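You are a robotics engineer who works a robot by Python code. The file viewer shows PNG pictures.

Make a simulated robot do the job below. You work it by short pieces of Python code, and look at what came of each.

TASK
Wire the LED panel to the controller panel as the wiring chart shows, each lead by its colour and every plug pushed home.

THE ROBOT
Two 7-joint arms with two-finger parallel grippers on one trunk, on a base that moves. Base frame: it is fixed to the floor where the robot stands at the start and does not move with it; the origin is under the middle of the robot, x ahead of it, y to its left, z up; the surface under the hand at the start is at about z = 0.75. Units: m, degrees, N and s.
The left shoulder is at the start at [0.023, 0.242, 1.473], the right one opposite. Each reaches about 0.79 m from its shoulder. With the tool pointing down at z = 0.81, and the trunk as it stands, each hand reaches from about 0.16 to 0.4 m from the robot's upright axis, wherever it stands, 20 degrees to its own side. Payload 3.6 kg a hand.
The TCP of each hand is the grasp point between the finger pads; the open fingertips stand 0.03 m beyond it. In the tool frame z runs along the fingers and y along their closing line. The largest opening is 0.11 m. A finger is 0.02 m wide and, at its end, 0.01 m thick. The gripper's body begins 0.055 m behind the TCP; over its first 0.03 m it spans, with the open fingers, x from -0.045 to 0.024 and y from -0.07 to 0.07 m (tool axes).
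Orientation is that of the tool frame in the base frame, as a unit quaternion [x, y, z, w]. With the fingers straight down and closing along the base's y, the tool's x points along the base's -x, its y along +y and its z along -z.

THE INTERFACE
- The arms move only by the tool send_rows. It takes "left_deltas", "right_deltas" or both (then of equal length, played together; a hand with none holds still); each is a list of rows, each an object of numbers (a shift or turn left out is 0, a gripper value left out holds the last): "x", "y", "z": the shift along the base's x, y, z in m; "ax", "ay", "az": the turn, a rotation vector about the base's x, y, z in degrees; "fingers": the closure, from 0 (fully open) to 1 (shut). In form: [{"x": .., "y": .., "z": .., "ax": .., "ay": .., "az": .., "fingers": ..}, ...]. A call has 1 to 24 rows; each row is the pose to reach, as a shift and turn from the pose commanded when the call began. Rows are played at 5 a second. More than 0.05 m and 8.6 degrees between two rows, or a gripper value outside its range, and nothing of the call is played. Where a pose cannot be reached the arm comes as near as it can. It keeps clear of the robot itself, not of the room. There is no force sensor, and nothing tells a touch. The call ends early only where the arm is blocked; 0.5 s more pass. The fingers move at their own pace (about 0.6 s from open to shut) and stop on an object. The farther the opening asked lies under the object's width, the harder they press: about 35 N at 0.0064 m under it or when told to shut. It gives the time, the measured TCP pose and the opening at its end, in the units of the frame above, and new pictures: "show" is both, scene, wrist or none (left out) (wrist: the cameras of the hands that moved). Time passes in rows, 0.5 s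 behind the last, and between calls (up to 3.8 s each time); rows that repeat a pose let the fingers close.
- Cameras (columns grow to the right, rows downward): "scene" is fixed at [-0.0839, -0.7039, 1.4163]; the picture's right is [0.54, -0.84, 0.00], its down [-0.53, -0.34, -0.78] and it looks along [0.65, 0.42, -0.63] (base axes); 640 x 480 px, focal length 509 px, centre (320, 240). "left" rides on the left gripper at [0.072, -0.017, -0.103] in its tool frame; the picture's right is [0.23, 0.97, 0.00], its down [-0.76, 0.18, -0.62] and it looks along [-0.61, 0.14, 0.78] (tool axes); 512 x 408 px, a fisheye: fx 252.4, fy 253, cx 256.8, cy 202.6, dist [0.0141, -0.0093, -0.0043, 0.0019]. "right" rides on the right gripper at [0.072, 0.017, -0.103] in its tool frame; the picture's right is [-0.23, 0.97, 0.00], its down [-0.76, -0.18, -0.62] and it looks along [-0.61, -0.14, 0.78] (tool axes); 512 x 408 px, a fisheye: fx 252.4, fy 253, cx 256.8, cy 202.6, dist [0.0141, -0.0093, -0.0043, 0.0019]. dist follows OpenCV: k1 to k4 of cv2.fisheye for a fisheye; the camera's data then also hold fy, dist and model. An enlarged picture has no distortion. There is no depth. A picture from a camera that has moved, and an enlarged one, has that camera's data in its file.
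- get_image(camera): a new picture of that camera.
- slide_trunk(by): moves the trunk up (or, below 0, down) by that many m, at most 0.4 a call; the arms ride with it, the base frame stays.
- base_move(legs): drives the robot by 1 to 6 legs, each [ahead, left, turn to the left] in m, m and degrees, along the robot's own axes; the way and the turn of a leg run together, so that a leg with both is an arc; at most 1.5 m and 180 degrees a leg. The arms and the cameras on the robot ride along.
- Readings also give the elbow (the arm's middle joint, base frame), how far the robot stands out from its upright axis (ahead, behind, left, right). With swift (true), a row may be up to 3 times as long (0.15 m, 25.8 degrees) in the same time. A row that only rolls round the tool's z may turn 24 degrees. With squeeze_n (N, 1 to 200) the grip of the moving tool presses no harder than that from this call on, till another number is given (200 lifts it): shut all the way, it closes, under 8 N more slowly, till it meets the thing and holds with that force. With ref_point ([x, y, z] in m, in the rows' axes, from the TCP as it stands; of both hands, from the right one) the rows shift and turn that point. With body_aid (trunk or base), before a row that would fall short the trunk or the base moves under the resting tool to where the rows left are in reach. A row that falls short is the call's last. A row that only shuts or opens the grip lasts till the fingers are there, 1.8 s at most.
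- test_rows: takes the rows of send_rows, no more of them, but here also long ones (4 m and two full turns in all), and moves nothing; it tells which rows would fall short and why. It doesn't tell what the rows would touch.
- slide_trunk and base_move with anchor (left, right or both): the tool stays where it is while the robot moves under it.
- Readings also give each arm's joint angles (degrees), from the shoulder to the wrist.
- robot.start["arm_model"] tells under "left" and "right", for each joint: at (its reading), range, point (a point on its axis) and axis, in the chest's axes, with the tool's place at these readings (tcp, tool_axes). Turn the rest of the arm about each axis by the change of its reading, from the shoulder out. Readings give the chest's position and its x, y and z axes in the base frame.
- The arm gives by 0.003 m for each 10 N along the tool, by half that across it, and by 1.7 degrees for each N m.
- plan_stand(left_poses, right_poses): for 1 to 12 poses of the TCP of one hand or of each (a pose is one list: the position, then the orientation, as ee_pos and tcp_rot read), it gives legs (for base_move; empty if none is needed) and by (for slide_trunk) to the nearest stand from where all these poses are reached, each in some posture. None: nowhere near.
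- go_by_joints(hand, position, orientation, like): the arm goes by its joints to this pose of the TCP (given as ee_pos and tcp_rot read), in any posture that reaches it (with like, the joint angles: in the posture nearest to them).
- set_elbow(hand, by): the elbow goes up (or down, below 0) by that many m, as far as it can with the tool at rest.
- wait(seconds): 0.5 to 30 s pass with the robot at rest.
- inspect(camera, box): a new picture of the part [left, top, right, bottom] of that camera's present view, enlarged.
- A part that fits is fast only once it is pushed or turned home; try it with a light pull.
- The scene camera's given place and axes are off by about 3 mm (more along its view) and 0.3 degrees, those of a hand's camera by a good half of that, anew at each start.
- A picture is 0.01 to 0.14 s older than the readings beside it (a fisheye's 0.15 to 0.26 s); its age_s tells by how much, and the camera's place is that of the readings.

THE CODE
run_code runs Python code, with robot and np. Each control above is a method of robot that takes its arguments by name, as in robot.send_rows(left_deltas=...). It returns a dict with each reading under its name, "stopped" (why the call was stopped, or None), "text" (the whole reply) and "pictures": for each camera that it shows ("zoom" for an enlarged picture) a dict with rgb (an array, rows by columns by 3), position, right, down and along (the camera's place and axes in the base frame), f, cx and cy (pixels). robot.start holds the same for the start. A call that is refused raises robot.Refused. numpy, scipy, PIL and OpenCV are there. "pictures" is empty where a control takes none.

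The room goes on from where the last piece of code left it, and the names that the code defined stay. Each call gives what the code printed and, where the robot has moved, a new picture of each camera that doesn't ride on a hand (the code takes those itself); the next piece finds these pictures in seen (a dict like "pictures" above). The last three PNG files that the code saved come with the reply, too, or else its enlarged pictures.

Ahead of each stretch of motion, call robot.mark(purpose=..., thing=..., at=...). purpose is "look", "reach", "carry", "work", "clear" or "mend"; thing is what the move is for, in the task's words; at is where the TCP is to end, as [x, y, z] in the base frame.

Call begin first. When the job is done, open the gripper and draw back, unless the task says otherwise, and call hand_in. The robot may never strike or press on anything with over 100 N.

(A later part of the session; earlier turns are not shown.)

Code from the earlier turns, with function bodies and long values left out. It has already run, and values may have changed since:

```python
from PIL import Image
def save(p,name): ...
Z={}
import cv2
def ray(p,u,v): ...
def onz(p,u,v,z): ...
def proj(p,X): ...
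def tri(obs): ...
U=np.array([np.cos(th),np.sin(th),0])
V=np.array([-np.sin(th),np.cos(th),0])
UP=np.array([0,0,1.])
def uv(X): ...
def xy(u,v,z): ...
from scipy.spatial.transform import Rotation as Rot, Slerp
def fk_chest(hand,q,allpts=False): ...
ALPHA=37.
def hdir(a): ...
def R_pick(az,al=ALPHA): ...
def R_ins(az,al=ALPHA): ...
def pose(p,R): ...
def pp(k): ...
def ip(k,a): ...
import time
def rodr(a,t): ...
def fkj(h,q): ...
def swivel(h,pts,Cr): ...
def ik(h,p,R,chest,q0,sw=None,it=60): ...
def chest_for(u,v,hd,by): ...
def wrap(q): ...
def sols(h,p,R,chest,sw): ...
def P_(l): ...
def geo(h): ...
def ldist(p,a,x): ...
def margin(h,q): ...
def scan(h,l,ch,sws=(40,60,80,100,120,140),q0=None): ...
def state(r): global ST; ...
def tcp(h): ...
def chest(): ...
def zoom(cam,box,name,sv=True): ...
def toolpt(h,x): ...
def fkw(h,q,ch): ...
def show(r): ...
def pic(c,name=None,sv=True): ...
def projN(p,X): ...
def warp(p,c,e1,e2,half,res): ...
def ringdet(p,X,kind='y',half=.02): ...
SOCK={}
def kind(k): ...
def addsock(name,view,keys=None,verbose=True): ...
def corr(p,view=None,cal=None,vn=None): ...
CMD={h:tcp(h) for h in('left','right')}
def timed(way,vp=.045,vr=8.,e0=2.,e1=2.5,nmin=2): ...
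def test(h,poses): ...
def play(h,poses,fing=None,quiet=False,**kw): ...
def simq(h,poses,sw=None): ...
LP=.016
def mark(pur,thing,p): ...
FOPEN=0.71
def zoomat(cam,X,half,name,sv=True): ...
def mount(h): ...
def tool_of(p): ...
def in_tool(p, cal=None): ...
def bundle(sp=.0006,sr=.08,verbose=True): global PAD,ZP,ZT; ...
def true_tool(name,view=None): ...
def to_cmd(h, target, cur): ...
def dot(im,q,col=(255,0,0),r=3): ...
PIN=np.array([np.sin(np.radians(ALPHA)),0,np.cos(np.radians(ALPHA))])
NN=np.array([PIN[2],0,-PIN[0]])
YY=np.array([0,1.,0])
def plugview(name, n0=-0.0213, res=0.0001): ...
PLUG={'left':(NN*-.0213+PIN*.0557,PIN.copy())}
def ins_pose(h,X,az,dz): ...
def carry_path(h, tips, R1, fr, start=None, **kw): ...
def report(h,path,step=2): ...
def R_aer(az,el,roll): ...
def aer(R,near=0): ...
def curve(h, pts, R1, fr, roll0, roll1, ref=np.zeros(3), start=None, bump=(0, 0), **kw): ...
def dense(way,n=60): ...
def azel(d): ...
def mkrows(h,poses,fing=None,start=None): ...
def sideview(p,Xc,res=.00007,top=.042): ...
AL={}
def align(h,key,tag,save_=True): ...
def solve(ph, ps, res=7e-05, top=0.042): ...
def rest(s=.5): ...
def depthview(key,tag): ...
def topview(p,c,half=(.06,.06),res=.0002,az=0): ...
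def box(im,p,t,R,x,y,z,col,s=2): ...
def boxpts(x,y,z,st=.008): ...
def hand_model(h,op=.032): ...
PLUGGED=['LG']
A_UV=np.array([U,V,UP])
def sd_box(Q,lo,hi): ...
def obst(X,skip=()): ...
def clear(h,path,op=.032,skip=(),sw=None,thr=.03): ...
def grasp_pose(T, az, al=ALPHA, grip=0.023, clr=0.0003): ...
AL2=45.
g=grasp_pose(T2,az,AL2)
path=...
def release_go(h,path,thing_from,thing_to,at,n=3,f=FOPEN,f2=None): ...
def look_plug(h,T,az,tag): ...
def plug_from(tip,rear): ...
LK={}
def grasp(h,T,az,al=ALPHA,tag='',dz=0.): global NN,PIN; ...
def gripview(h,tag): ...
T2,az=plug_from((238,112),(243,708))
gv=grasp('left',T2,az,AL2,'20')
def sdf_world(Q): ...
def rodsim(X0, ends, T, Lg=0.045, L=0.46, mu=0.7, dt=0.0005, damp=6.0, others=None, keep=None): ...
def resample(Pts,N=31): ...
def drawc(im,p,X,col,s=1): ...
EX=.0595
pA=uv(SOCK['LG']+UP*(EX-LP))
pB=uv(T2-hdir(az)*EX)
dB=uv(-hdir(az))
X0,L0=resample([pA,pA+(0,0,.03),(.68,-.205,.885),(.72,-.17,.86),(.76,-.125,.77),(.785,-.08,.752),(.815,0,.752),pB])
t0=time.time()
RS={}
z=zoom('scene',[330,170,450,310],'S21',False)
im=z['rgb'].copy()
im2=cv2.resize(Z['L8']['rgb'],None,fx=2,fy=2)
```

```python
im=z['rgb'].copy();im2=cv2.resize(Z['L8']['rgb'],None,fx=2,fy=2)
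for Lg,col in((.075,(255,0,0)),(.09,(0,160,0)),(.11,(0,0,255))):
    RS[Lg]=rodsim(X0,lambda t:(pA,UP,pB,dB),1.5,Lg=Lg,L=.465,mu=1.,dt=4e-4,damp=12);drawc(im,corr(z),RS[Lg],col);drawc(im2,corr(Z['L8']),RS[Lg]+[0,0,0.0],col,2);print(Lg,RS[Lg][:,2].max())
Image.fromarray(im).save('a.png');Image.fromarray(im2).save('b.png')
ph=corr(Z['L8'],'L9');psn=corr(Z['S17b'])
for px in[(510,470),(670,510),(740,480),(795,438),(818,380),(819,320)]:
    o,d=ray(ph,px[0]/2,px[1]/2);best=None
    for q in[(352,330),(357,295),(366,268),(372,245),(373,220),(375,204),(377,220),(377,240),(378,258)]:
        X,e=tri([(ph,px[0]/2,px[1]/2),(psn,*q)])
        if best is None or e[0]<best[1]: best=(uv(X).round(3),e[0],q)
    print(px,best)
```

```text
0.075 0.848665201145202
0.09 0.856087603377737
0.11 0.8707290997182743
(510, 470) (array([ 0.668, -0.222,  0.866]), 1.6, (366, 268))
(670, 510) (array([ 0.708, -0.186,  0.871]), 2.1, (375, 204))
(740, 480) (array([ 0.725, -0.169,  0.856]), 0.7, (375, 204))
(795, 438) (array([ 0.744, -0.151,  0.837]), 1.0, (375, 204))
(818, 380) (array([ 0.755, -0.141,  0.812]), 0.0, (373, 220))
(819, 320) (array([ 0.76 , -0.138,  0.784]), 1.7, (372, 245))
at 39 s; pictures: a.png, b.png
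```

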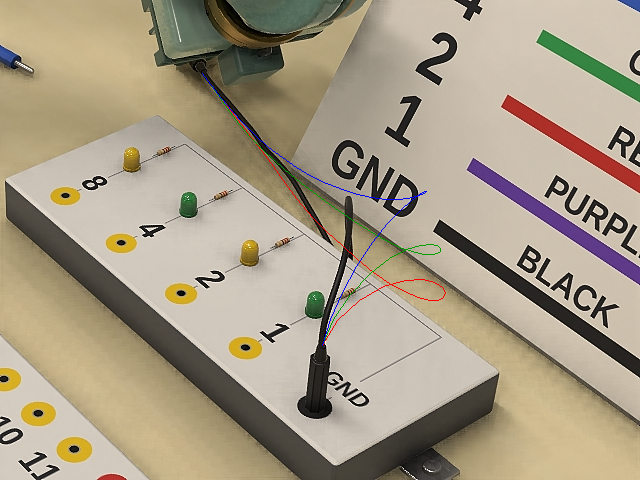

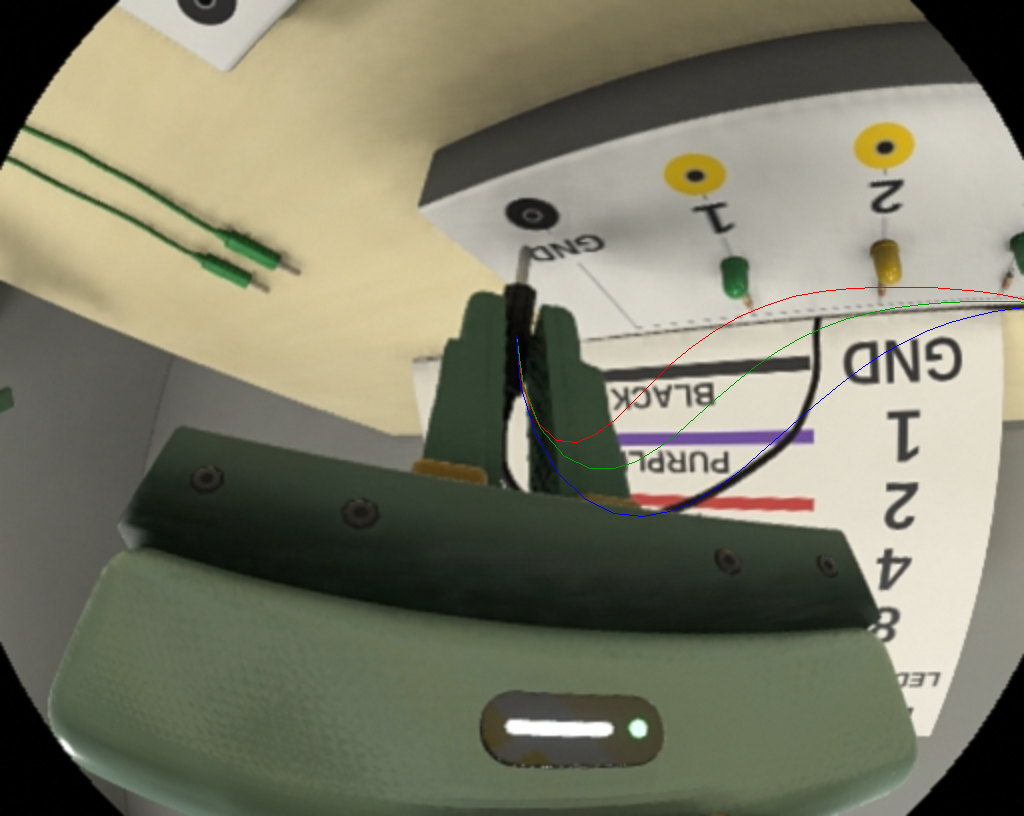

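```python
def cable_run(h,path,X0,key,Lg=.055,rig=.025,L=.465,others=None,mu=.8,settle=.6):
    pA=uv(SOCK[key]+UP*(EX-LP+rig));ps=[CMD[h]]+list(path)
    E=np.array([uv(p+R@(PLUG[h][0]-PLUG[h][1]*(EX+rig))) for p,R in ps]);D=np.array([uv(-R@PLUG[h][1]) for p,R in ps])
    def ends(t):
        s=min(t*5,len(ps)-1-1e-6);i=int(s);f=s-i;d=D[i]*(1-f)+D[i+1]*f
        return pA,UP,E[i]*(1-f)+E[i+1]*f,d/np.linalg.norm(d)
    Xs=resample(X0,200)[0];k=int(200*rig/L);Xs=resample(np.vstack([pA,Xs[k+1:-k-1],E[0]]),21)[0]
    return rodsim(Xs,ends,len(ps)/5+settle,Lg=Lg,L=L-2*rig,mu=mu,dt=6e-4,damp=8,others=others,keep=.6)
def plan_img(runs,paths=()):
    im=np.full((700,1300,3),255,np.uint8)
    f=lambda Q:np.stack([(0.5-Q[:,1])*1200,(0.95-Q[:,0])*1200],1).astype(np.int32)
    for lo,hi in(((.638,-.275),(.748,.034)),((.425,-.263),(.56,.042)),((.818,-.45),(.83,-.028))):
        q=f(np.array([lo,hi]));cv2.rectangle(im,tuple(q[0].tolist()),tuple(q[1].tolist()),(120,120,120),1)
    for k,X in SOCK.items(): cv2.circle(im,tuple(f(uv(X)[None])[0].tolist()),8,(200,160,0),2)
    cols=[(255,0,0),(0,150,0),(0,0,255),(200,0,200),(0,160,160),(0,0,0)]
    for X,c in zip(runs,cols):
        cv2.polylines(im,[f(X)],False,c,2)
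        for q,zz in list(zip(f(X),X[:,2]))[::4]: cv2.putText(im,'%d'%round((zz-.78)*100),tuple(q.tolist()),cv2.FONT_HERSHEY_SIMPLEX,.45,c,1)
    return im
XC=resample([pA,(.668,-.222,.86),(.708,-.186,.866),(.744,-.151,.835),(.76,-.138,.78),(.775,-.11,.752),(.815,0,.752),pB])[0]
hov=ins_pose('left',SOCK['CG'],-60,.008) if False else None
def ins_pose(h,X,az,dz):
    Tt,pt=PLUG[h];R=R_ins(az,np.degrees(np.arctan2(pt[0],pt[2])));a=R@pt
    ax_=np.cross(a,-UP);R=Rot.from_rotvec(ax_/max(np.linalg.norm(ax_),1e-12)*np.arcsin(np.linalg.norm(ax_))).as_matrix()@R
    return X+UP*dz-R@Tt,R
hov=ins_pose('left',SOCK['CG'],-65,.008);T0=CMD['left'][0]+CMD['left'][1]@PLUG['left'][0];Sg=SOCK['CG']
cands={'direct':([T0+xy(-.01,.005,.04),xy(.76,.10,.84),xy(.62,-.06,.85),Sg+xy(0,.03,.04),Sg+UP*.008],[0,.25,.75,1,1]),
'low':([T0+xy(-.01,.005,.04),xy(.76,.10,.85),xy(.60,-.08,.87),xy(.545,-.32,.89),xy(.56,-.47,.89),xy(.545,-.33,.84),Sg+xy(0,-.012,.028),Sg+UP*.008],[0,.25,.75,1,1,1,1,1]),
'high':([T0+xy(-.01,.005,.04),xy(.76,.10,.86),xy(.62,-.08,.95),xy(.58,-.30,1.0),xy(.57,-.42,.97),xy(.548,-.33,.86),Sg+xy(0,-.012,.028),Sg+UP*.008],[0,.25,.75,1,1,1,1,1])}
runs=[];PATHS={}
for k,(pts_,fr) in cands.items():
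    path=curve('left',pts_,hov[1],fr,0,-180,ref=PLUG['left'][0],vr=8.4,bump=(-15,-6));PATHS[k]=path
    print(k,len(path),test('left',path));clear('left',path,op=.009,sw=80,thr=.04)
    for Lg in(.045,.07): runs.append(cable_run('left',path,XC,'LG',Lg=Lg)[0])
Image.fromarray(plan_img(runs)).save('a.png')
```

```text
direct 21 left hand would fall short: row 10, 11, 12, 13, 14, 15, 16, 17, 18 (row 10: joint 4 at its end (1 is at the shoulder); short by 0.016 m and 7.0 degrees; another posture of the arm reaches the last pose; with body_aid the robot looks for a place from which the rows are in reach)
  clear: fing-table 16mm@0, body-chart 26mm@0, fing-ctrl 33mm@20 | min joint margin [ 88  55  52 -10  70  13  83]
low 30 left hand would fall short: row 5, 6, 7, 8, 9 (row 5: joint 4 at its end (1 is at the shoulder); short by 0.031 m and 10.0 degrees; another posture of the arm reaches the last pose; with body_aid the robot looks for a place from which the rows are in reach)
  clear: fing-table 16mm@0, body-chart 26mm@0, fing-ctrl 33mm@29 | min joint margin [ 75  18  52 -13  69  12  82]
high 30 left hand would fall short: row 5, 6, 7, 8, 9 (row 5: joint 4 at its end (1 is at the shoulder); short by 0.033 m and 11.0 degrees; another posture of the arm reaches the last pose; with body_aid the robot looks for a place from which the rows are in reach)
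  clear: fing-table 16mm@0, body-chart 26mm@0, fing-ctrl 33mm@29 | min joint margin [ 67  25  52 -12  69  11  82]
at 39 s; pictures: scene, a.png
```

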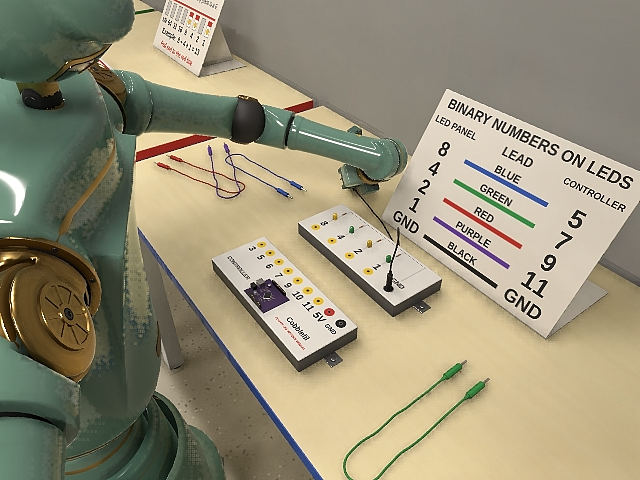

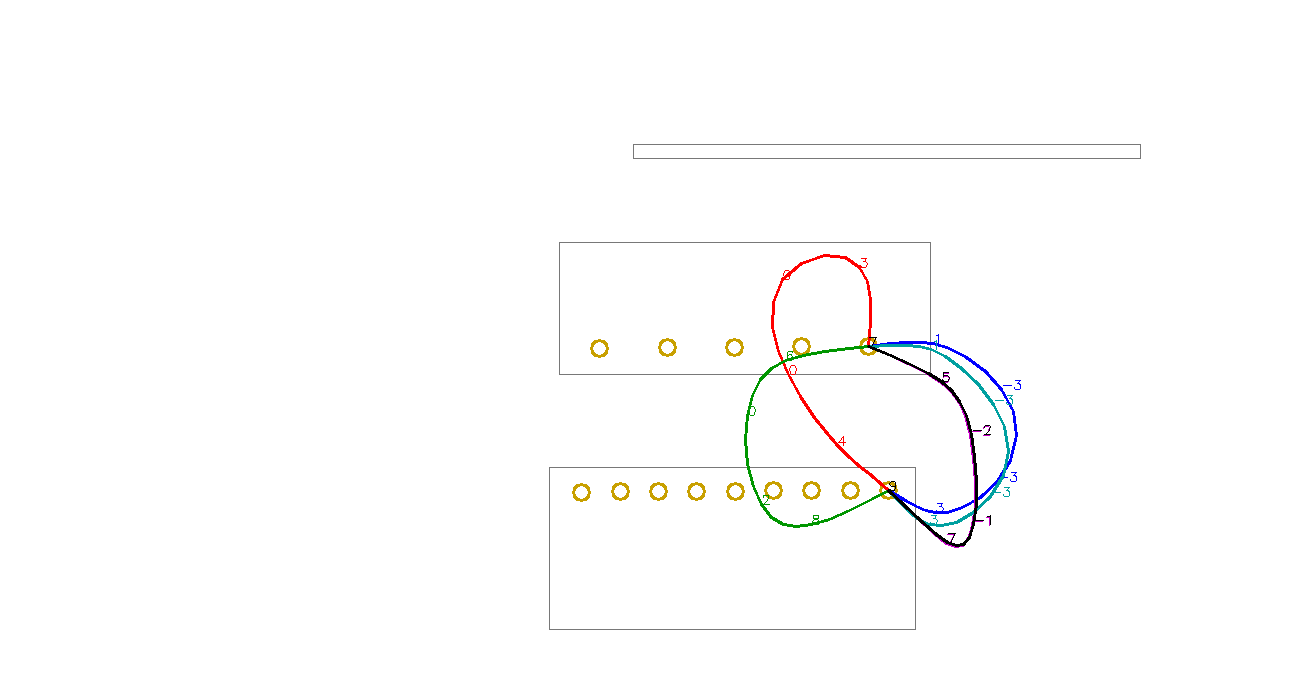

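```python
chN=chest_for(.132,-.058,-22.6,-.27);chC=chest_for(.132,-.058,-22.6,-.37);print(uv(chC[0]),uv(chest()[0]))
p,R=CMD['left'];print(ik('left',p+UP*.1,R,chN,ST['left_joint angles'],80))
def slide(by,**kw):
    b={h:tcp(h) for h in('left','right')}
    r=robot.slide_trunk(by=by,**kw);show(r)
    for h in('left','right'):
        p,R=tcp(h);d=p-b[h][0];print(h,'moved',uv(d),np.degrees(Rot.from_matrix(R@b[h][1].T).magnitude()).round(2))
        CMD[h]=(CMD[h][0]+UP*by,CMD[h][1]) if np.linalg.norm(d-UP*by)<.0035 else (p,R)
    print('chest',uv(chest()[0]));return r
```

```text
[ 0.2105 -0.0907  1.103 ] [ 0.2073 -0.0918  1.1027]
(array([  71.684 ,   24.0938,  -77.5457,   42.9136,   73.2316, -118.929 ,  -22.6513]), np.float64(3.4517148034807985e-05), array([ 0.5808, -0.0879,  1.089 ]), np.float64(80.00082063526848))
at 39 s; pictures: none, as the robot has not moved
```

```python
mark('carry','black lead, second plug to controller GND',hov[0])
r=slide(.10)
gv2=gripview('left','22');Image.fromarray(np.hstack([gv,gv2])).save('b.png')
T0=CMD['left'][0]+CMD['left'][1]@PLUG['left'][0]
XC2=cable_run('left',[CMD['left']],XC,'LG')[0]
XC2=np.vstack([pA,XC2,uv(T0-CMD['left'][1]@PLUG['left'][1]*EX)])
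hov=ins_pose('left',SOCK['CG'],-60,.006)
cands={'a':([xy(.76,.09,.86),xy(.61,-.09,.865),xy(.555,-.29,.885),xy(.56,-.43,.885),xy(.546,-.32,.835),Sg+xy(0,-.01,.024),Sg+UP*.006],[.25,.72,.95,1,1,1,1]),
'b':([xy(.76,.09,.86),xy(.61,-.09,.865),xy(.555,-.29,.885),xy(.56,-.47,.885),xy(.546,-.33,.835),Sg+xy(0,-.01,.024),Sg+UP*.006],[.25,.72,.95,1,1,1,1])}
runs=[]
for k,(pts_,fr) in cands.items():
    path=curve('left',pts_,hov[1],fr,0,-180,ref=PLUG['left'][0],vr=8.4,bump=(-10,-4));PATHS[k]=path
    print(k,len(path),test('left',path));qs=clear('left',path,op=.009,sw=80,thr=.04)
    for Lg in(.04,.055,.075): runs.append(cable_run('left',path,XC2,'LG',Lg=Lg)[0])
print(qs[::3].astype(int))
Image.fromarray(plan_img(runs)).save('a.png')
```

```text
t 41.2 stopped None
left uv [0.8417 0.0971 0.8761] open 0.009 q [64.5, 21.4, -50.3, 45.5, 52.3, -125.5, -27.5] elbow [0.56 0.12 1.05]
right uv [ 0.4656 -0.7606  0.9747] open 0.1099 q [41.3, 74.2, -43.4, 95.6, 46.3, -44.9, -113.5] elbow [ 0.06 -0.61  1.13]
left moved [0.0007 0.0008 0.0979] 0.44
right moved [0.001  0.0003 0.0978] 0.28
chest [ 0.1753 -0.0792  1.2024]
a 26 every row is in reach
  clear: fing-ctrl 31mm@25 | min joint margin [90 21 47  8 89 33 82]
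b 28 every row is in reach
  clear: fing-ctrl 31mm@27 | min joint margin [90 14 47  8 89 33 82]
[[  72   30  -77   57   75 -125  -13]
 [  63   44  -78   98   69 -131   18]
 [  58   50  -81  122   53 -123   36]
 [  57   52  -87  133   39 -110   51]
 [  64   46  -94  136   36  -99   69]
 [  75   27  -95  124   46  -90   86]
 [  79    6  -94   98   51  -77   85]
 [  79   -3  -94   81   51  -67   80]
 [  72   18  -98  108   40  -72   89]
 [  66   29 -100  115   29  -68   89]]
at 41 s; pictures: scene, b.png, a.png
```

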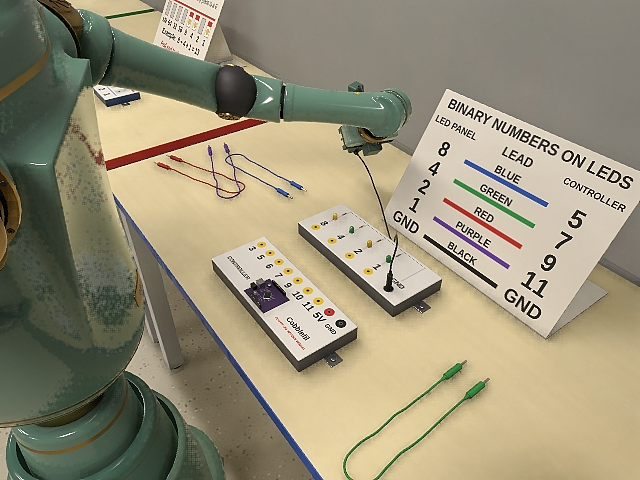

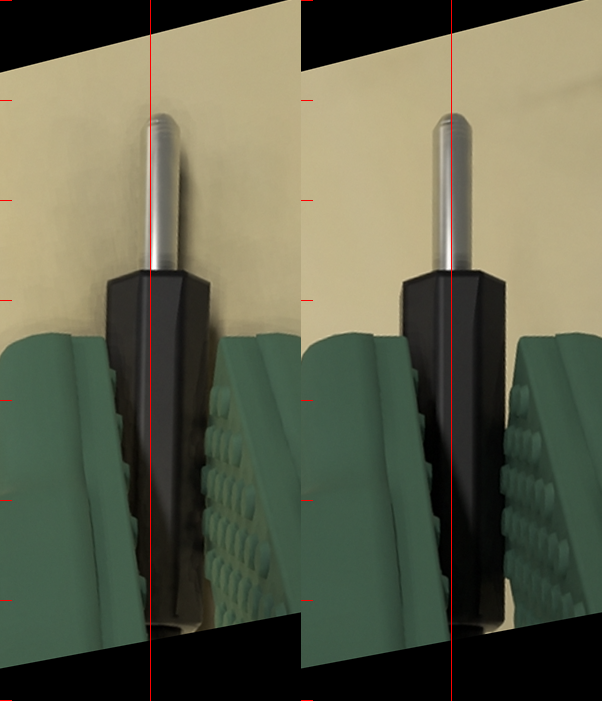

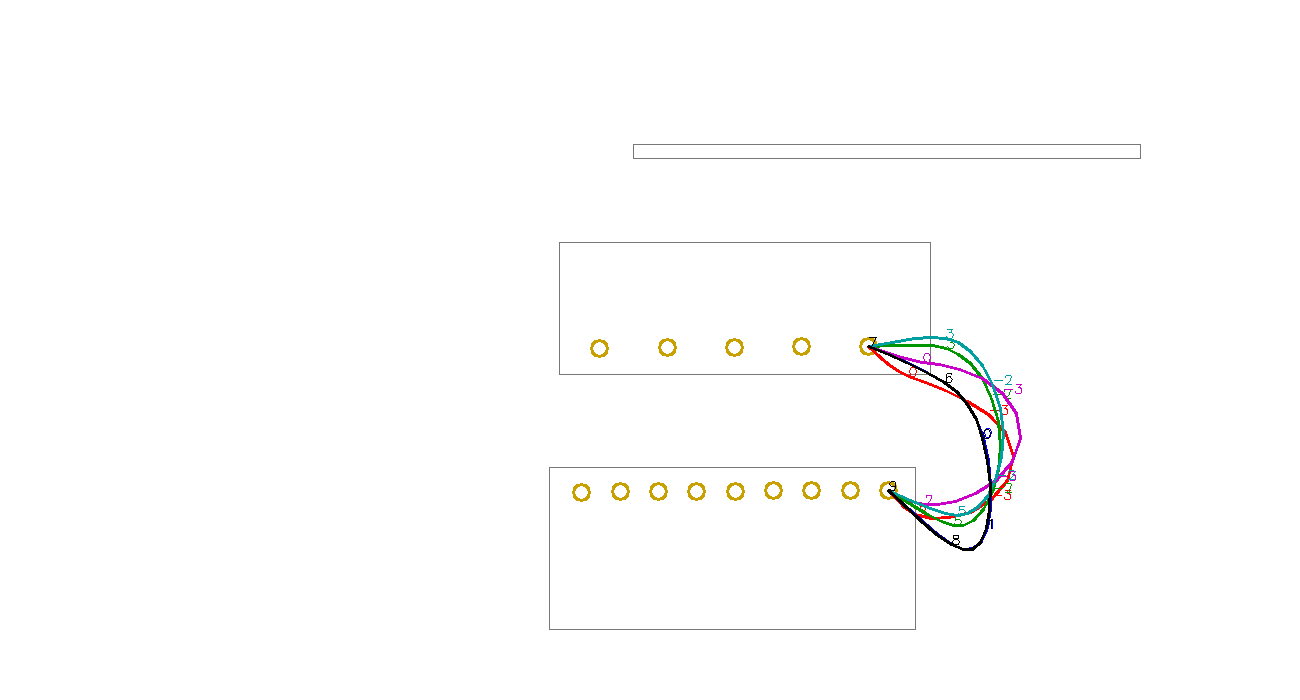

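```python
PLUG['left']=(NN*-.0236+PIN*.0537+YY*.0001,PIN.copy())
CMD['left']=(CMD['left'][0]-UP*.001,CMD['left'][1]);CMD['right']=(CMD['right'][0]-UP*.001,CMD['right'][1])
hov=ins_pose('left',Sg,-60,.007)
path=curve('left',[xy(.76,.09,.86),xy(.61,-.09,.865),xy(.555,-.29,.885),xy(.56,-.43,.885)],hov[1],[.25,.72,.95,1],0,-180,ref=PLUG['left'][0],vr=8.4,bump=(-10,-4),e1=2)
print(len(path),test('left',path))
r=play('left',path)
zoom('scene',[270,170,530,400],'S23');None
```

```text
21 every row is in reach
t 45.9 stop None uv [ 0.5491 -0.4108  0.9394] err(mm) [ 1.  -1.1  0.7] rot [0.05 0.02 0.09] open 0.009 q [44.6, -14.4, -49.6, 82.3, 31.6, -86.9, 44.7] elbow [ 0.42 -0.02  0.97]
at 46 s; pictures: scene, S23.png
```

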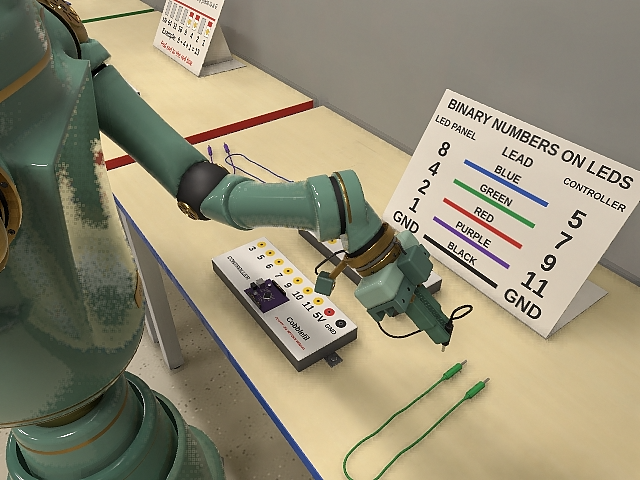

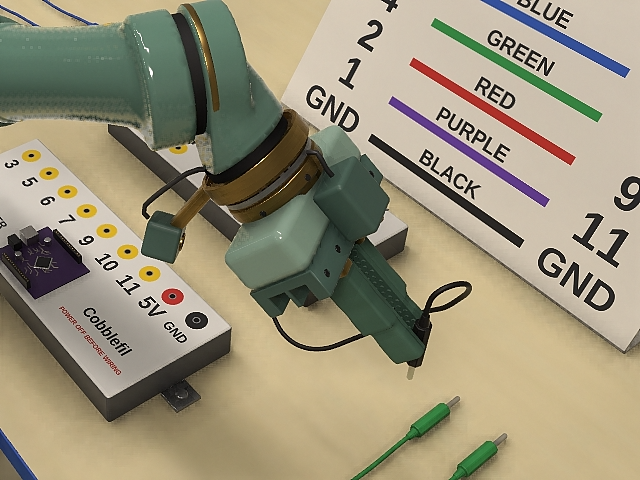

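```python
pic('left','L23');gv3=gripview('left','23');Image.fromarray(np.hstack([gv2,gv3])).save('b.png')
path=curve('left',[xy(.546,-.32,.835),Sg+xy(0,-.01,.024),Sg+UP*.007],hov[1],[1,1,1],-180,-180,ref=PLUG['left'][0],vp=.035,e1=3.5)
print(len(path),test('left',path));qs=clear('left',path,op=.009,thr=.05);print(qs[-1])
```

```text
9 every row is in reach
  clear: fing-ctrl 32mm@8, cam-ctrl 45mm@8 | min joint margin [ 83  11  97  28 131  75 127]
[ 17.  13. -44. 115.  30. -79.  34.]
at 46 s; pictures: scene, L23.png, b.png
```

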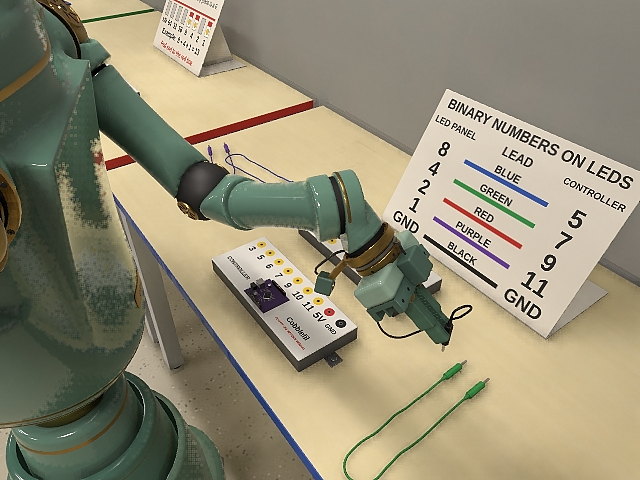

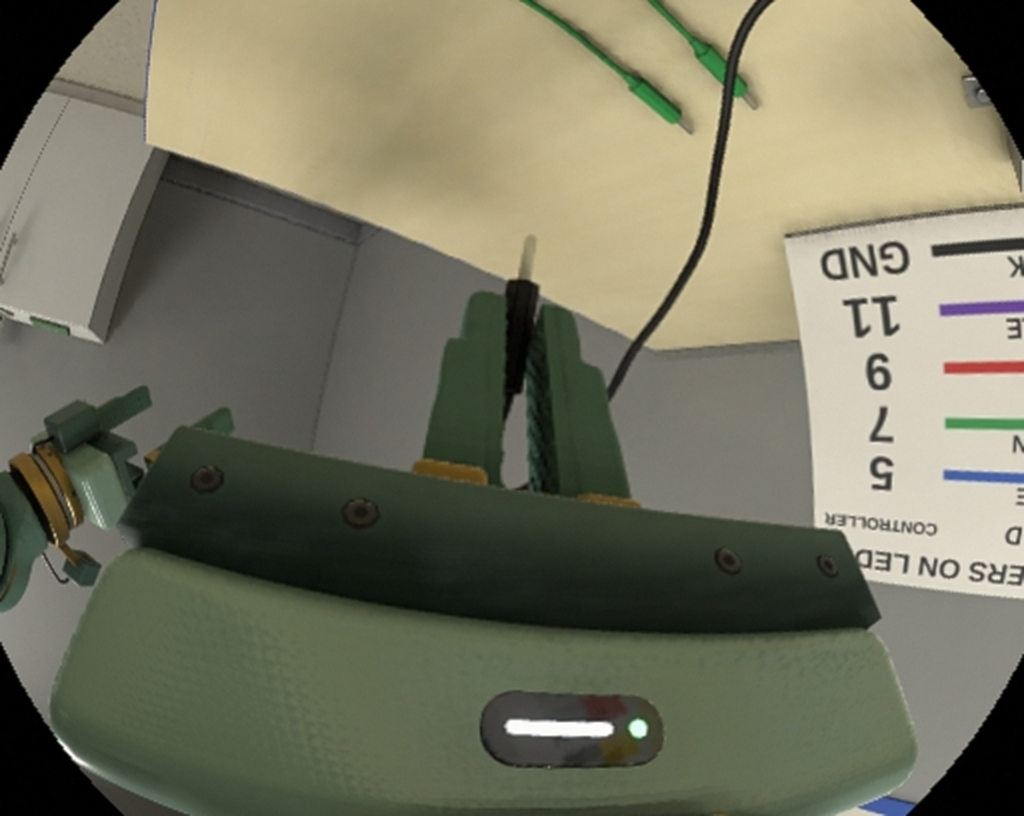

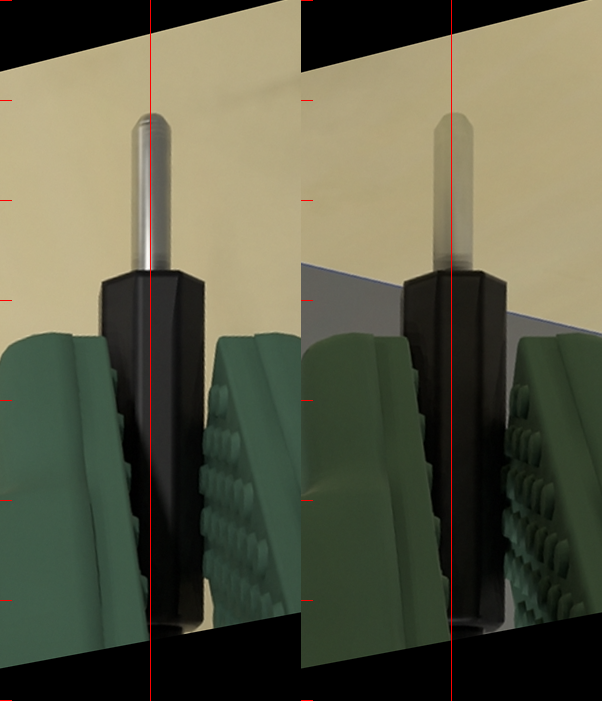

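```python
r=play('left',path);rest();align('left','CG','24');zoom('scene',[270,200,490,400],'S24b');None
```

```text
t 48.2 stop None uv [ 0.5308 -0.221   0.842 ] err(mm) [ 1.2 -0.9 -0.2] rot [0.05 0.02 0.09] open 0.009 q [21.1, 17.0, -49.2, 114.4, 30.5, -78.2, 41.0] elbow [0.39 0.17 0.91]
ring (np.float64(9.08), np.float64(0.06), array([ 0.03, -1.49,  0.  ]))
predicted tip offset uv mm [1.34 0.78 8.09] axis [ 0.0012  0.0001 -1.    ] lateral hand/scene [-1.54, 0.55]
at 49 s; pictures: scene, al.png, S24b.png
```

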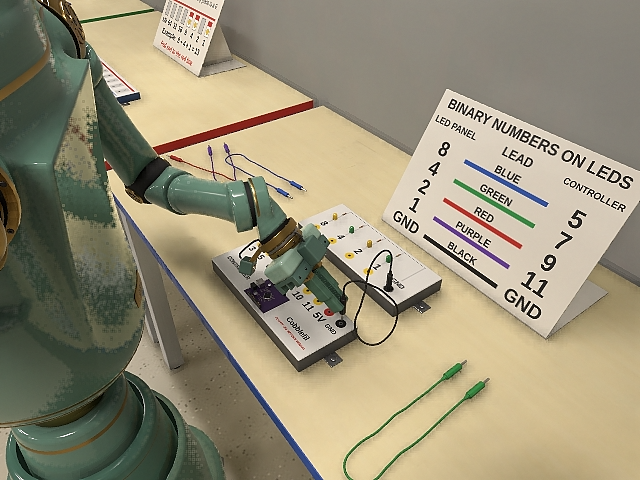

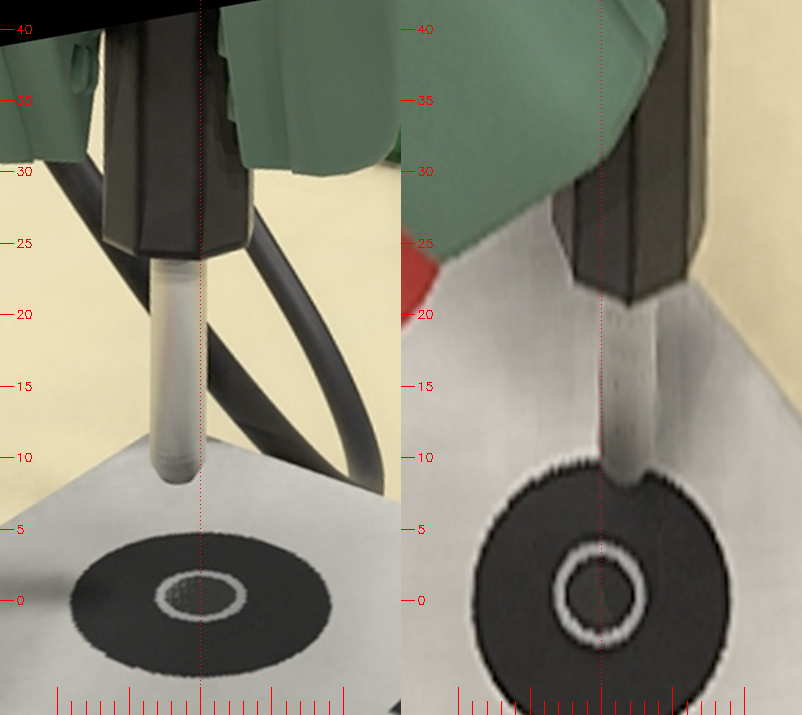

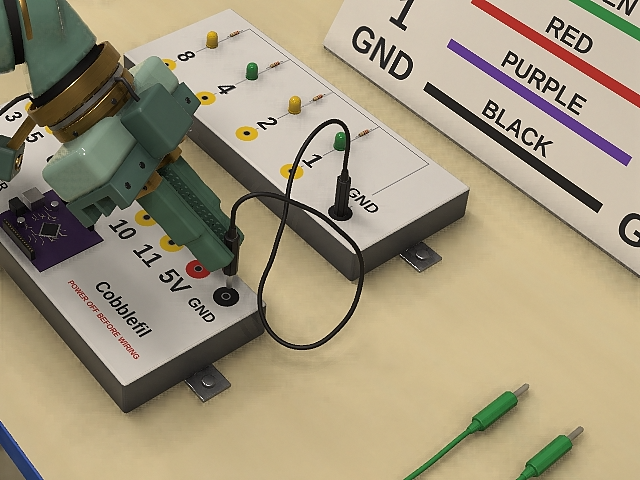

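```python
def insert(h,key,ph,ps,thing,tag,off=None,deep=-.023):
    if off is None:
        eh=AL['hand'][0]['position']-AL['hand'][1];es=AL['scene'][0]['position']-AL['scene'][1]
        k=lambda e:.002/(np.hypot(e[0],e[1])/np.linalg.norm(e))/.00007
        X,res=solve((ph[0],ph[1]-k(eh)),(ps[0],ps[1]-k(es)));off=X-UP*.002;print('offset',(uv(off)*1000).round(2),res)
    p0,R0=CMD[h];pz=p0-off;hz=off[2];lat=np.r_[off[:2],0]
    path=[(pz+lat*.3+UP*hz*.7,R0),(pz+UP*min(.003,hz*.4),R0)]+[(pz+UP*z,R0) for z in(.001,-.0015,-.005,-.009,-.013,-.017,-.020,deep+.001,deep)]
    mark('work',thing,pz-UP*.016)
    play(h,path);INS.update(pz=pz,R=R0,key=key)
    a=depthview(key,tag+'a');z=zoomat(h,SOCK[key]+UP*.013,43,'H'+tag+'a',False);p=corr(z);d=ringdet(p,SOCK[key],kind(key),half=.0135)
    b=sideview(p,AL['hand'][1])[0]
    INS['im']=[b,a];Image.fromarray(np.hstack([b,a])).save('in.png')
def tug(h,tag,z=-.0155):
    play(h,[(INS['pz']+UP*zz,INS['R']) for zz in(-.019,z)]);c=depthview(INS['key'],tag+'b')
    Image.fromarray(np.hstack(INS['im']+[c])).save('in.png')
    if INS['key'] not in PLUGGED: PLUGGED.append(INS['key'])
INS={}
insert('left','CG',(177,484),(627,489),'black lead, second plug into controller GND','25')
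e=uv(tcp('left')[0]-CMD['left'][0]);print(e)
if e[2]<.009: tug('left','25')
```

```text
offset [ 2.16 -0.29  7.62] [0.08, 0.08]
t 51.1 stop None uv [ 0.5286 -0.2207  0.818 ] err(mm) [ 1.1 -0.8  6.4] rot [-0.6  -0.47  0.33] open 0.009 q [19.6, 17.5, -50.3, 110.7, 26.3, -71.1, 39.3] elbow [0.39 0.17 0.91]
[ 0.0011 -0.0008  0.0064]
t 51.6 stop None uv [ 0.5288 -0.2211  0.8184] err(mm) [ 1.4 -1.3 -0.7] rot [ 0.01 -0.08  0.12] open 0.009 q [19.8, 17.3, -50.2, 111.0, 27.2, -72.6, 39.5] elbow [0.39 0.17 0.91]
at 52 s; pictures: scene, in.png
```

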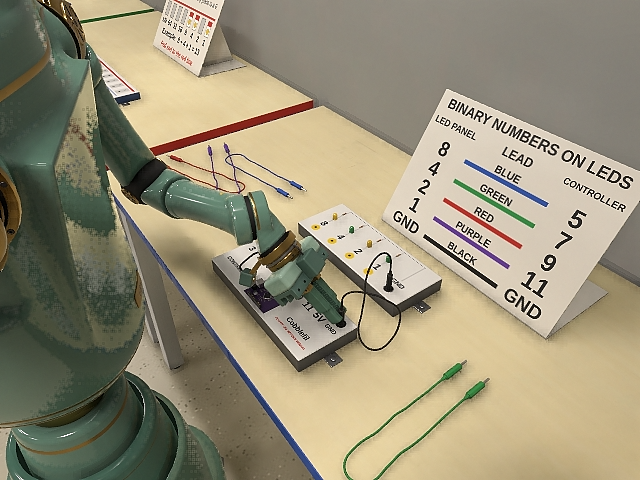

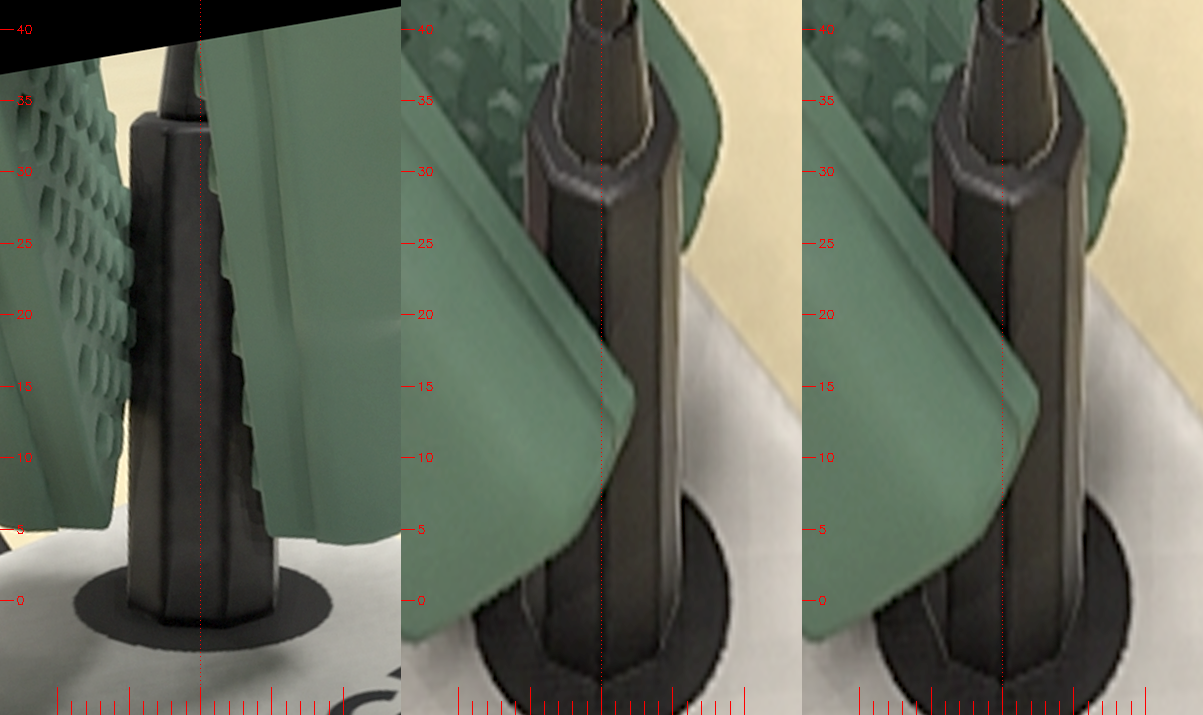

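```python
def mapview(box,name,c=(.63,.30),half=(.26,.17),zz=.752):
    z=zoom('scene',box,name,False);im,G=warp(corr(z),xy(c[0],c[1],zz),-V,-U,half,.0005);im=im.copy()
    for u in np.arange(.3,1.1,.05):
        y=int(round((c[0]+half[1]-u)/.0005))
        if 0<=y<im.shape[0]: im[y,::6]=(0,0,0);cv2.putText(im,'%.2f'%u,(2,y-2),cv2.FONT_HERSHEY_SIMPLEX,.4,(0,0,0),1)
    for v in np.arange(-.8,.7,.05):
        x=int(round((c[1]+half[0]-v)/.0005))
        if 0<=x<im.shape[1]: im[::6,x]=(0,0,0);cv2.putText(im,'%.2f'%v,(x+2,12),cv2.FONT_HERSHEY_SIMPLEX,.4,(0,0,0),1)
    Image.fromarray(im).save('map.png');return im
mapview([145,120,325,240],'S26');None
```

```text
at 52 s; pictures: map.png
```

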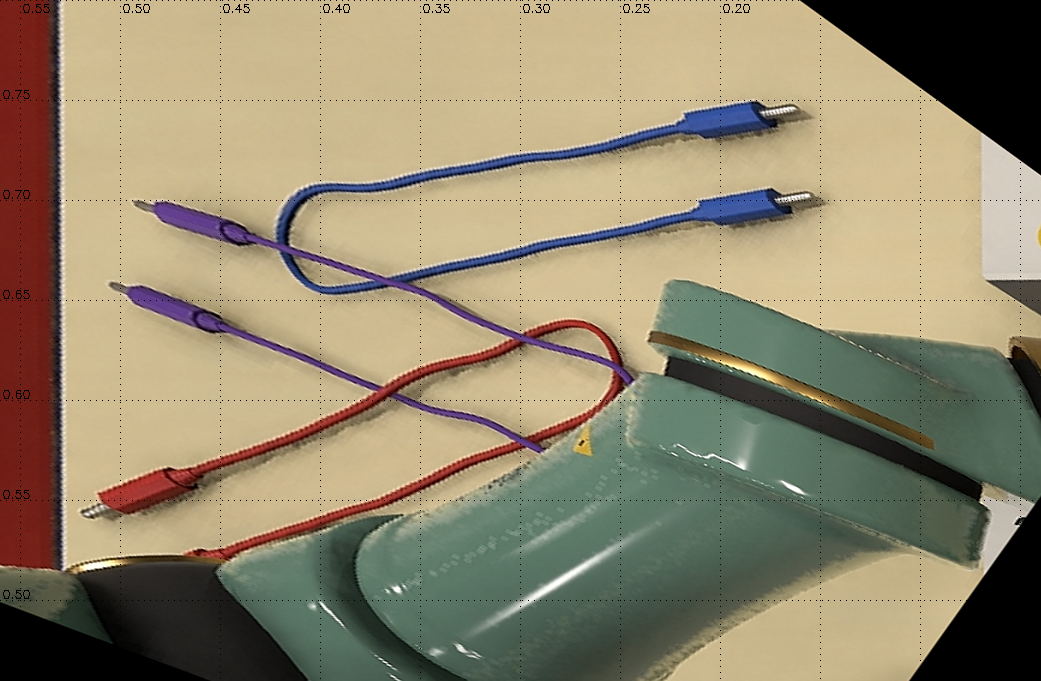

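```python
Tn=xy(.696,.489,ZT);az=71.5
g=grasp_pose(Tn,az);pre=(g[0]+UP*.04-hdir(az)*.008,g[1]);p0,R0=CMD['left']
path=curve('left',[p0-R0[:,2]*.035+UP*.012,xy(.56,-.08,.885),xy(.63,.15,.885),xy(.668,.36,.85),pre[0]],pre[1],[0.02,.25,.62,.95,1],-180,0,vr=8.4,vp=.045,bump=(-10,-8))
print(len(path),test('left',path+[g]))
for sw in(35,70):
    qs=clear('left',path+[g],thr=.04,sw=sw);print(qs[::3].astype(int).tolist())
```

```text
22 every row is in reach
  clear: fing-table -0mm@22, fing-CG 9mm@0, fing-ctrl 23mm@0, body-table 27mm@22, cam-ctrl 35mm@0 | min joint margin [ 49  45  90   6 136  58  97]
[[25, 22, -57, 115, 28, -75, 48], [15, 31, -49, 133, 20, -85, 37], [-1, 34, -32, 137, 9, -81, 11], [-14, 30, -13, 137, 3, -79, -14], [-16, 25, 1, 134, 2, -85, -35], [-11, 24, 8, 126, 6, -99, -48], [-3, 26, 18, 108, 10, -106, -64], [1, 27, 24, 91, 6, -96, -75]]
  clear: fing-table -0mm@22, fing-CG 9mm@0, fing-ctrl 23mm@0, body-table 27mm@22, cam-ctrl 35mm@0 | min joint margin [ 55  53  56   6 129  46  90]
[[55, 30, -91, 115, 27, -70, 80], [51, 42, -88, 133, 23, -87, 72], [34, 54, -73, 137, 13, -91, 49], [7, 58, -44, 137, 9, -94, 25], [-9, 55, -20, 134, 13, -101, 3], [-10, 54, -11, 126, 26, -113, -11], [-8, 52, -1, 108, 35, -116, -31], [-6, 51, 2, 91, 31, -104, -47]]
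at 52 s; pictures: scene
```

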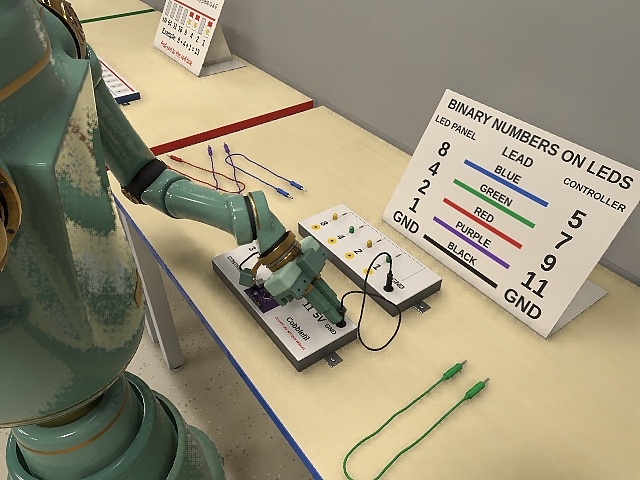

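```python
r=release_go('left',path,'black lead, second plug','purple lead, first plug',g[0])
look_plug('left',Tn,az,'27');zoom('scene',[280,210,460,370],'S27b');None
```

```text
t 57.3 stop None uv [0.6764 0.4282 0.8151] err(mm) [ 0.6 -0.5 -0.3] rot [-0.1   0.17 -0.11] open 0.0321 q [12.5, 74.7, -41.5, 91.3, 50.2, -98.2, -22.5] elbow [0.43 0.4  1.1 ]
at 58 s; pictures: scene, pl.png, S27b.png
```

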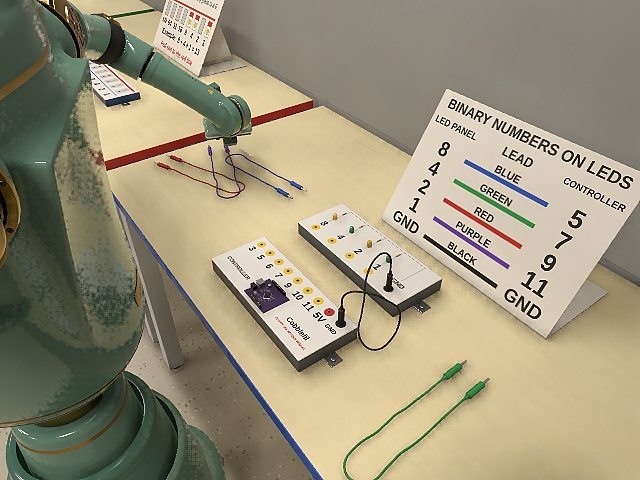

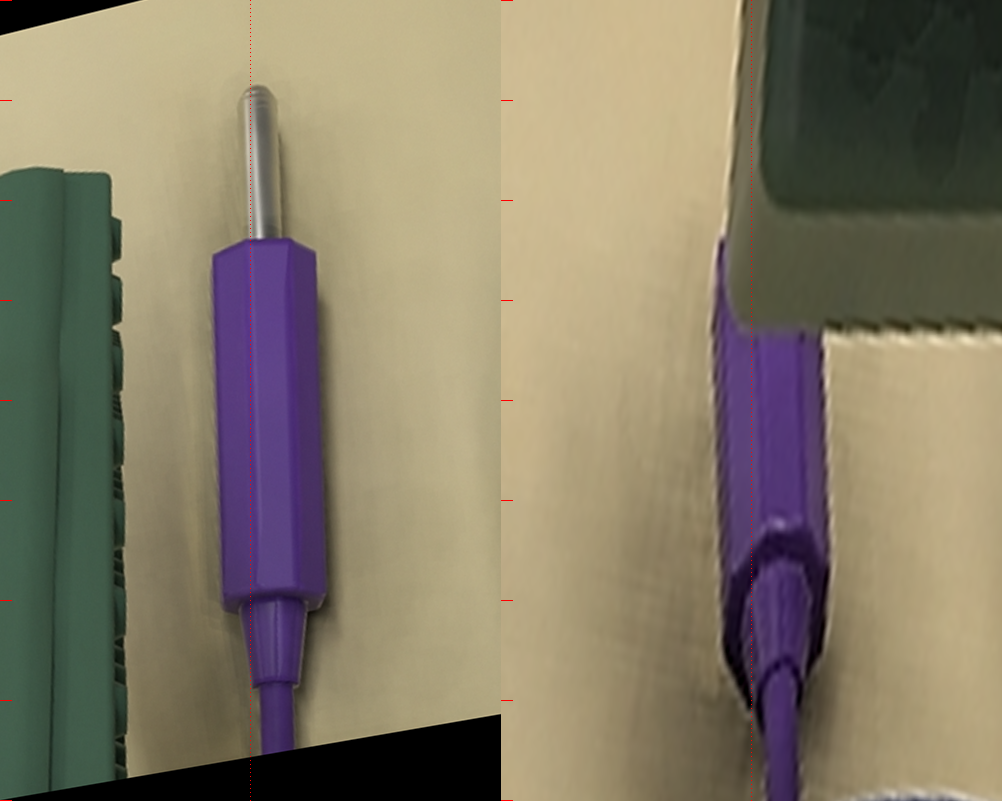

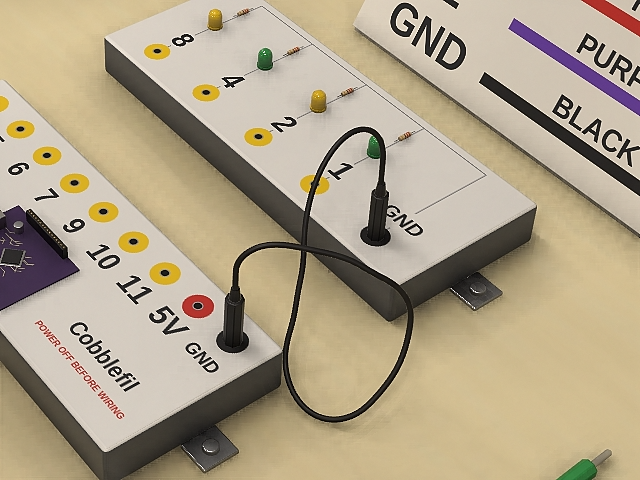

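```python
Tn,az=plug_from((256,86),(276,686))
gv=grasp('left',Tn,az,ALPHA,'28');Image.fromarray(gv).save('a.png')
Sg=SOCK['C11'];T0=CMD['left'][0]+CMD['left'][1]@PLUG['left'][0]
hov=ins_pose('left',Sg,-65,.007)
path=curve('left',[T0+xy(-.003,-.01,.035),xy(.67,.36,.84),xy(.62,.12,.85),xy(.565,-.08,.85),Sg+xy(.002,.008,.04),Sg+UP*.007],hov[1],[0,.2,.6,.95,1,1],0,-180,ref=PLUG['left'][0],vr=8.4,bump=(-10,-6),e1=3.5)
print(len(path),test('left',path));qs=clear('left',path,op=.009,thr=.04);print(qs[::3].astype(int).tolist())
```

```text
tip [0.697  0.4901 0.754 ] az 73.4 len 0.06
t 59.6 stop None uv [0.6794 0.4365 0.7757] err(mm) [ 0.  -1.8  0.6] rot [-0.    0.18  0.21] open 0.0089 q [14.9, 67.4, -42.7, 80.7, 45.2, -94.3, -25.3] elbow [0.43 0.38 1.07]
tip p,n 0.05559321175683193 -0.021340805795034386
23 every row is in reach
  clear: fing-table 16mm@0, fing-ctrl 33mm@22 | min joint margin [ 23  57  26   0 115  62  80]
[[13, 69, -40, 85, 47, -97, -24], [-21, 75, -9, 115, 39, -102, -5], [-38, 73, 1, 131, 20, -93, 9], [-43, 72, 2, 140, 7, -77, 19], [-24, 79, -17, 144, 9, -66, 35], [61, 79, -96, 143, 22, -58, 52], [91, 52, -119, 136, 39, -59, 80], [87, 35, -120, 123, 36, -58, 92]]
at 60 s; pictures: scene, a.png
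```

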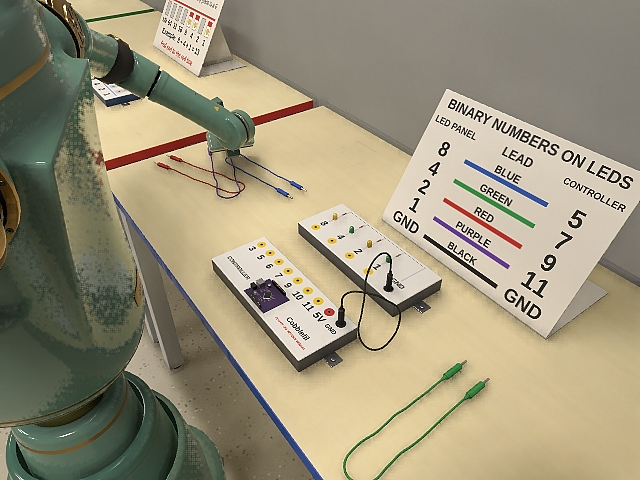

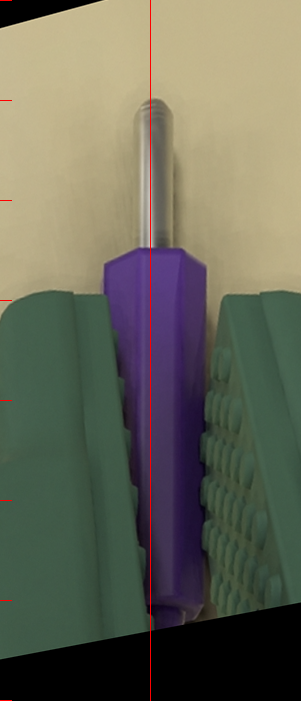

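```python
PLUG['left']=(NN*-.0213+PIN*.0551+YY*.0001,PIN.copy());hov=ins_pose('left',Sg,-65,.007)
path=curve('left',[T0+xy(-.003,-.01,.03),xy(.69,.36,.825),xy(.685,.14,.835),xy(.60,-.07,.845),Sg+xy(.004,.008,.04),Sg+UP*.007],hov[1],[0,.2,.6,.95,1,1],0,-180,ref=PLUG['left'][0],vr=8.4,bump=(-5,-4),e1=3.5)
tt=test('left',path);print(len(path),tt);qs=clear('left',path,op=.009,thr=.04,sw=70);print(qs[::3].astype(int).tolist())
if tt.startswith('every'):
    mark('carry','purple lead, first plug to controller 11',hov[0])
    r=play('left',path);rest();align('left','C11','29');mapview([145,120,325,240],'S29m')
```

```text
23 every row is in reach
  clear: fing-table 15mm@0, fing-ctrl 32mm@22 | min joint margin [ 42  63  66  11 107  59 109]
[[-2, 49, -2, 85, 28, -101, -45], [-16, 50, 5, 111, 27, -102, -30], [-23, 49, 5, 124, 19, -89, -19], [-24, 50, 4, 130, 21, -74, -11], [-17, 54, -2, 132, 34, -65, -1], [3, 59, -20, 133, 51, -67, 17], [43, 52, -63, 131, 55, -75, 50], [52, 40, -81, 123, 46, -72, 63]]
t 64.7 stop None uv [ 0.5327 -0.1584  0.8433] err(mm) [ 0.8 -1.1 -0.3] rot [-0.1  -0.09 -0.17] open 0.0089 q [28.3, 32.2, -54.5, 121.1, 46.9, -81.5, 44.4] elbow [0.45 0.23 0.95]
ring (np.float64(8.84), np.float64(0.05), array([-0.79, -1.16,  0.  ]))
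predicted tip offset uv mm [ 2.38 -0.73  6.88] axis [ 0.0007 -0.0017 -1.    ] lateral hand/scene [-1.66, 2.37]
at 65 s; pictures: scene, al.png, map.png
```

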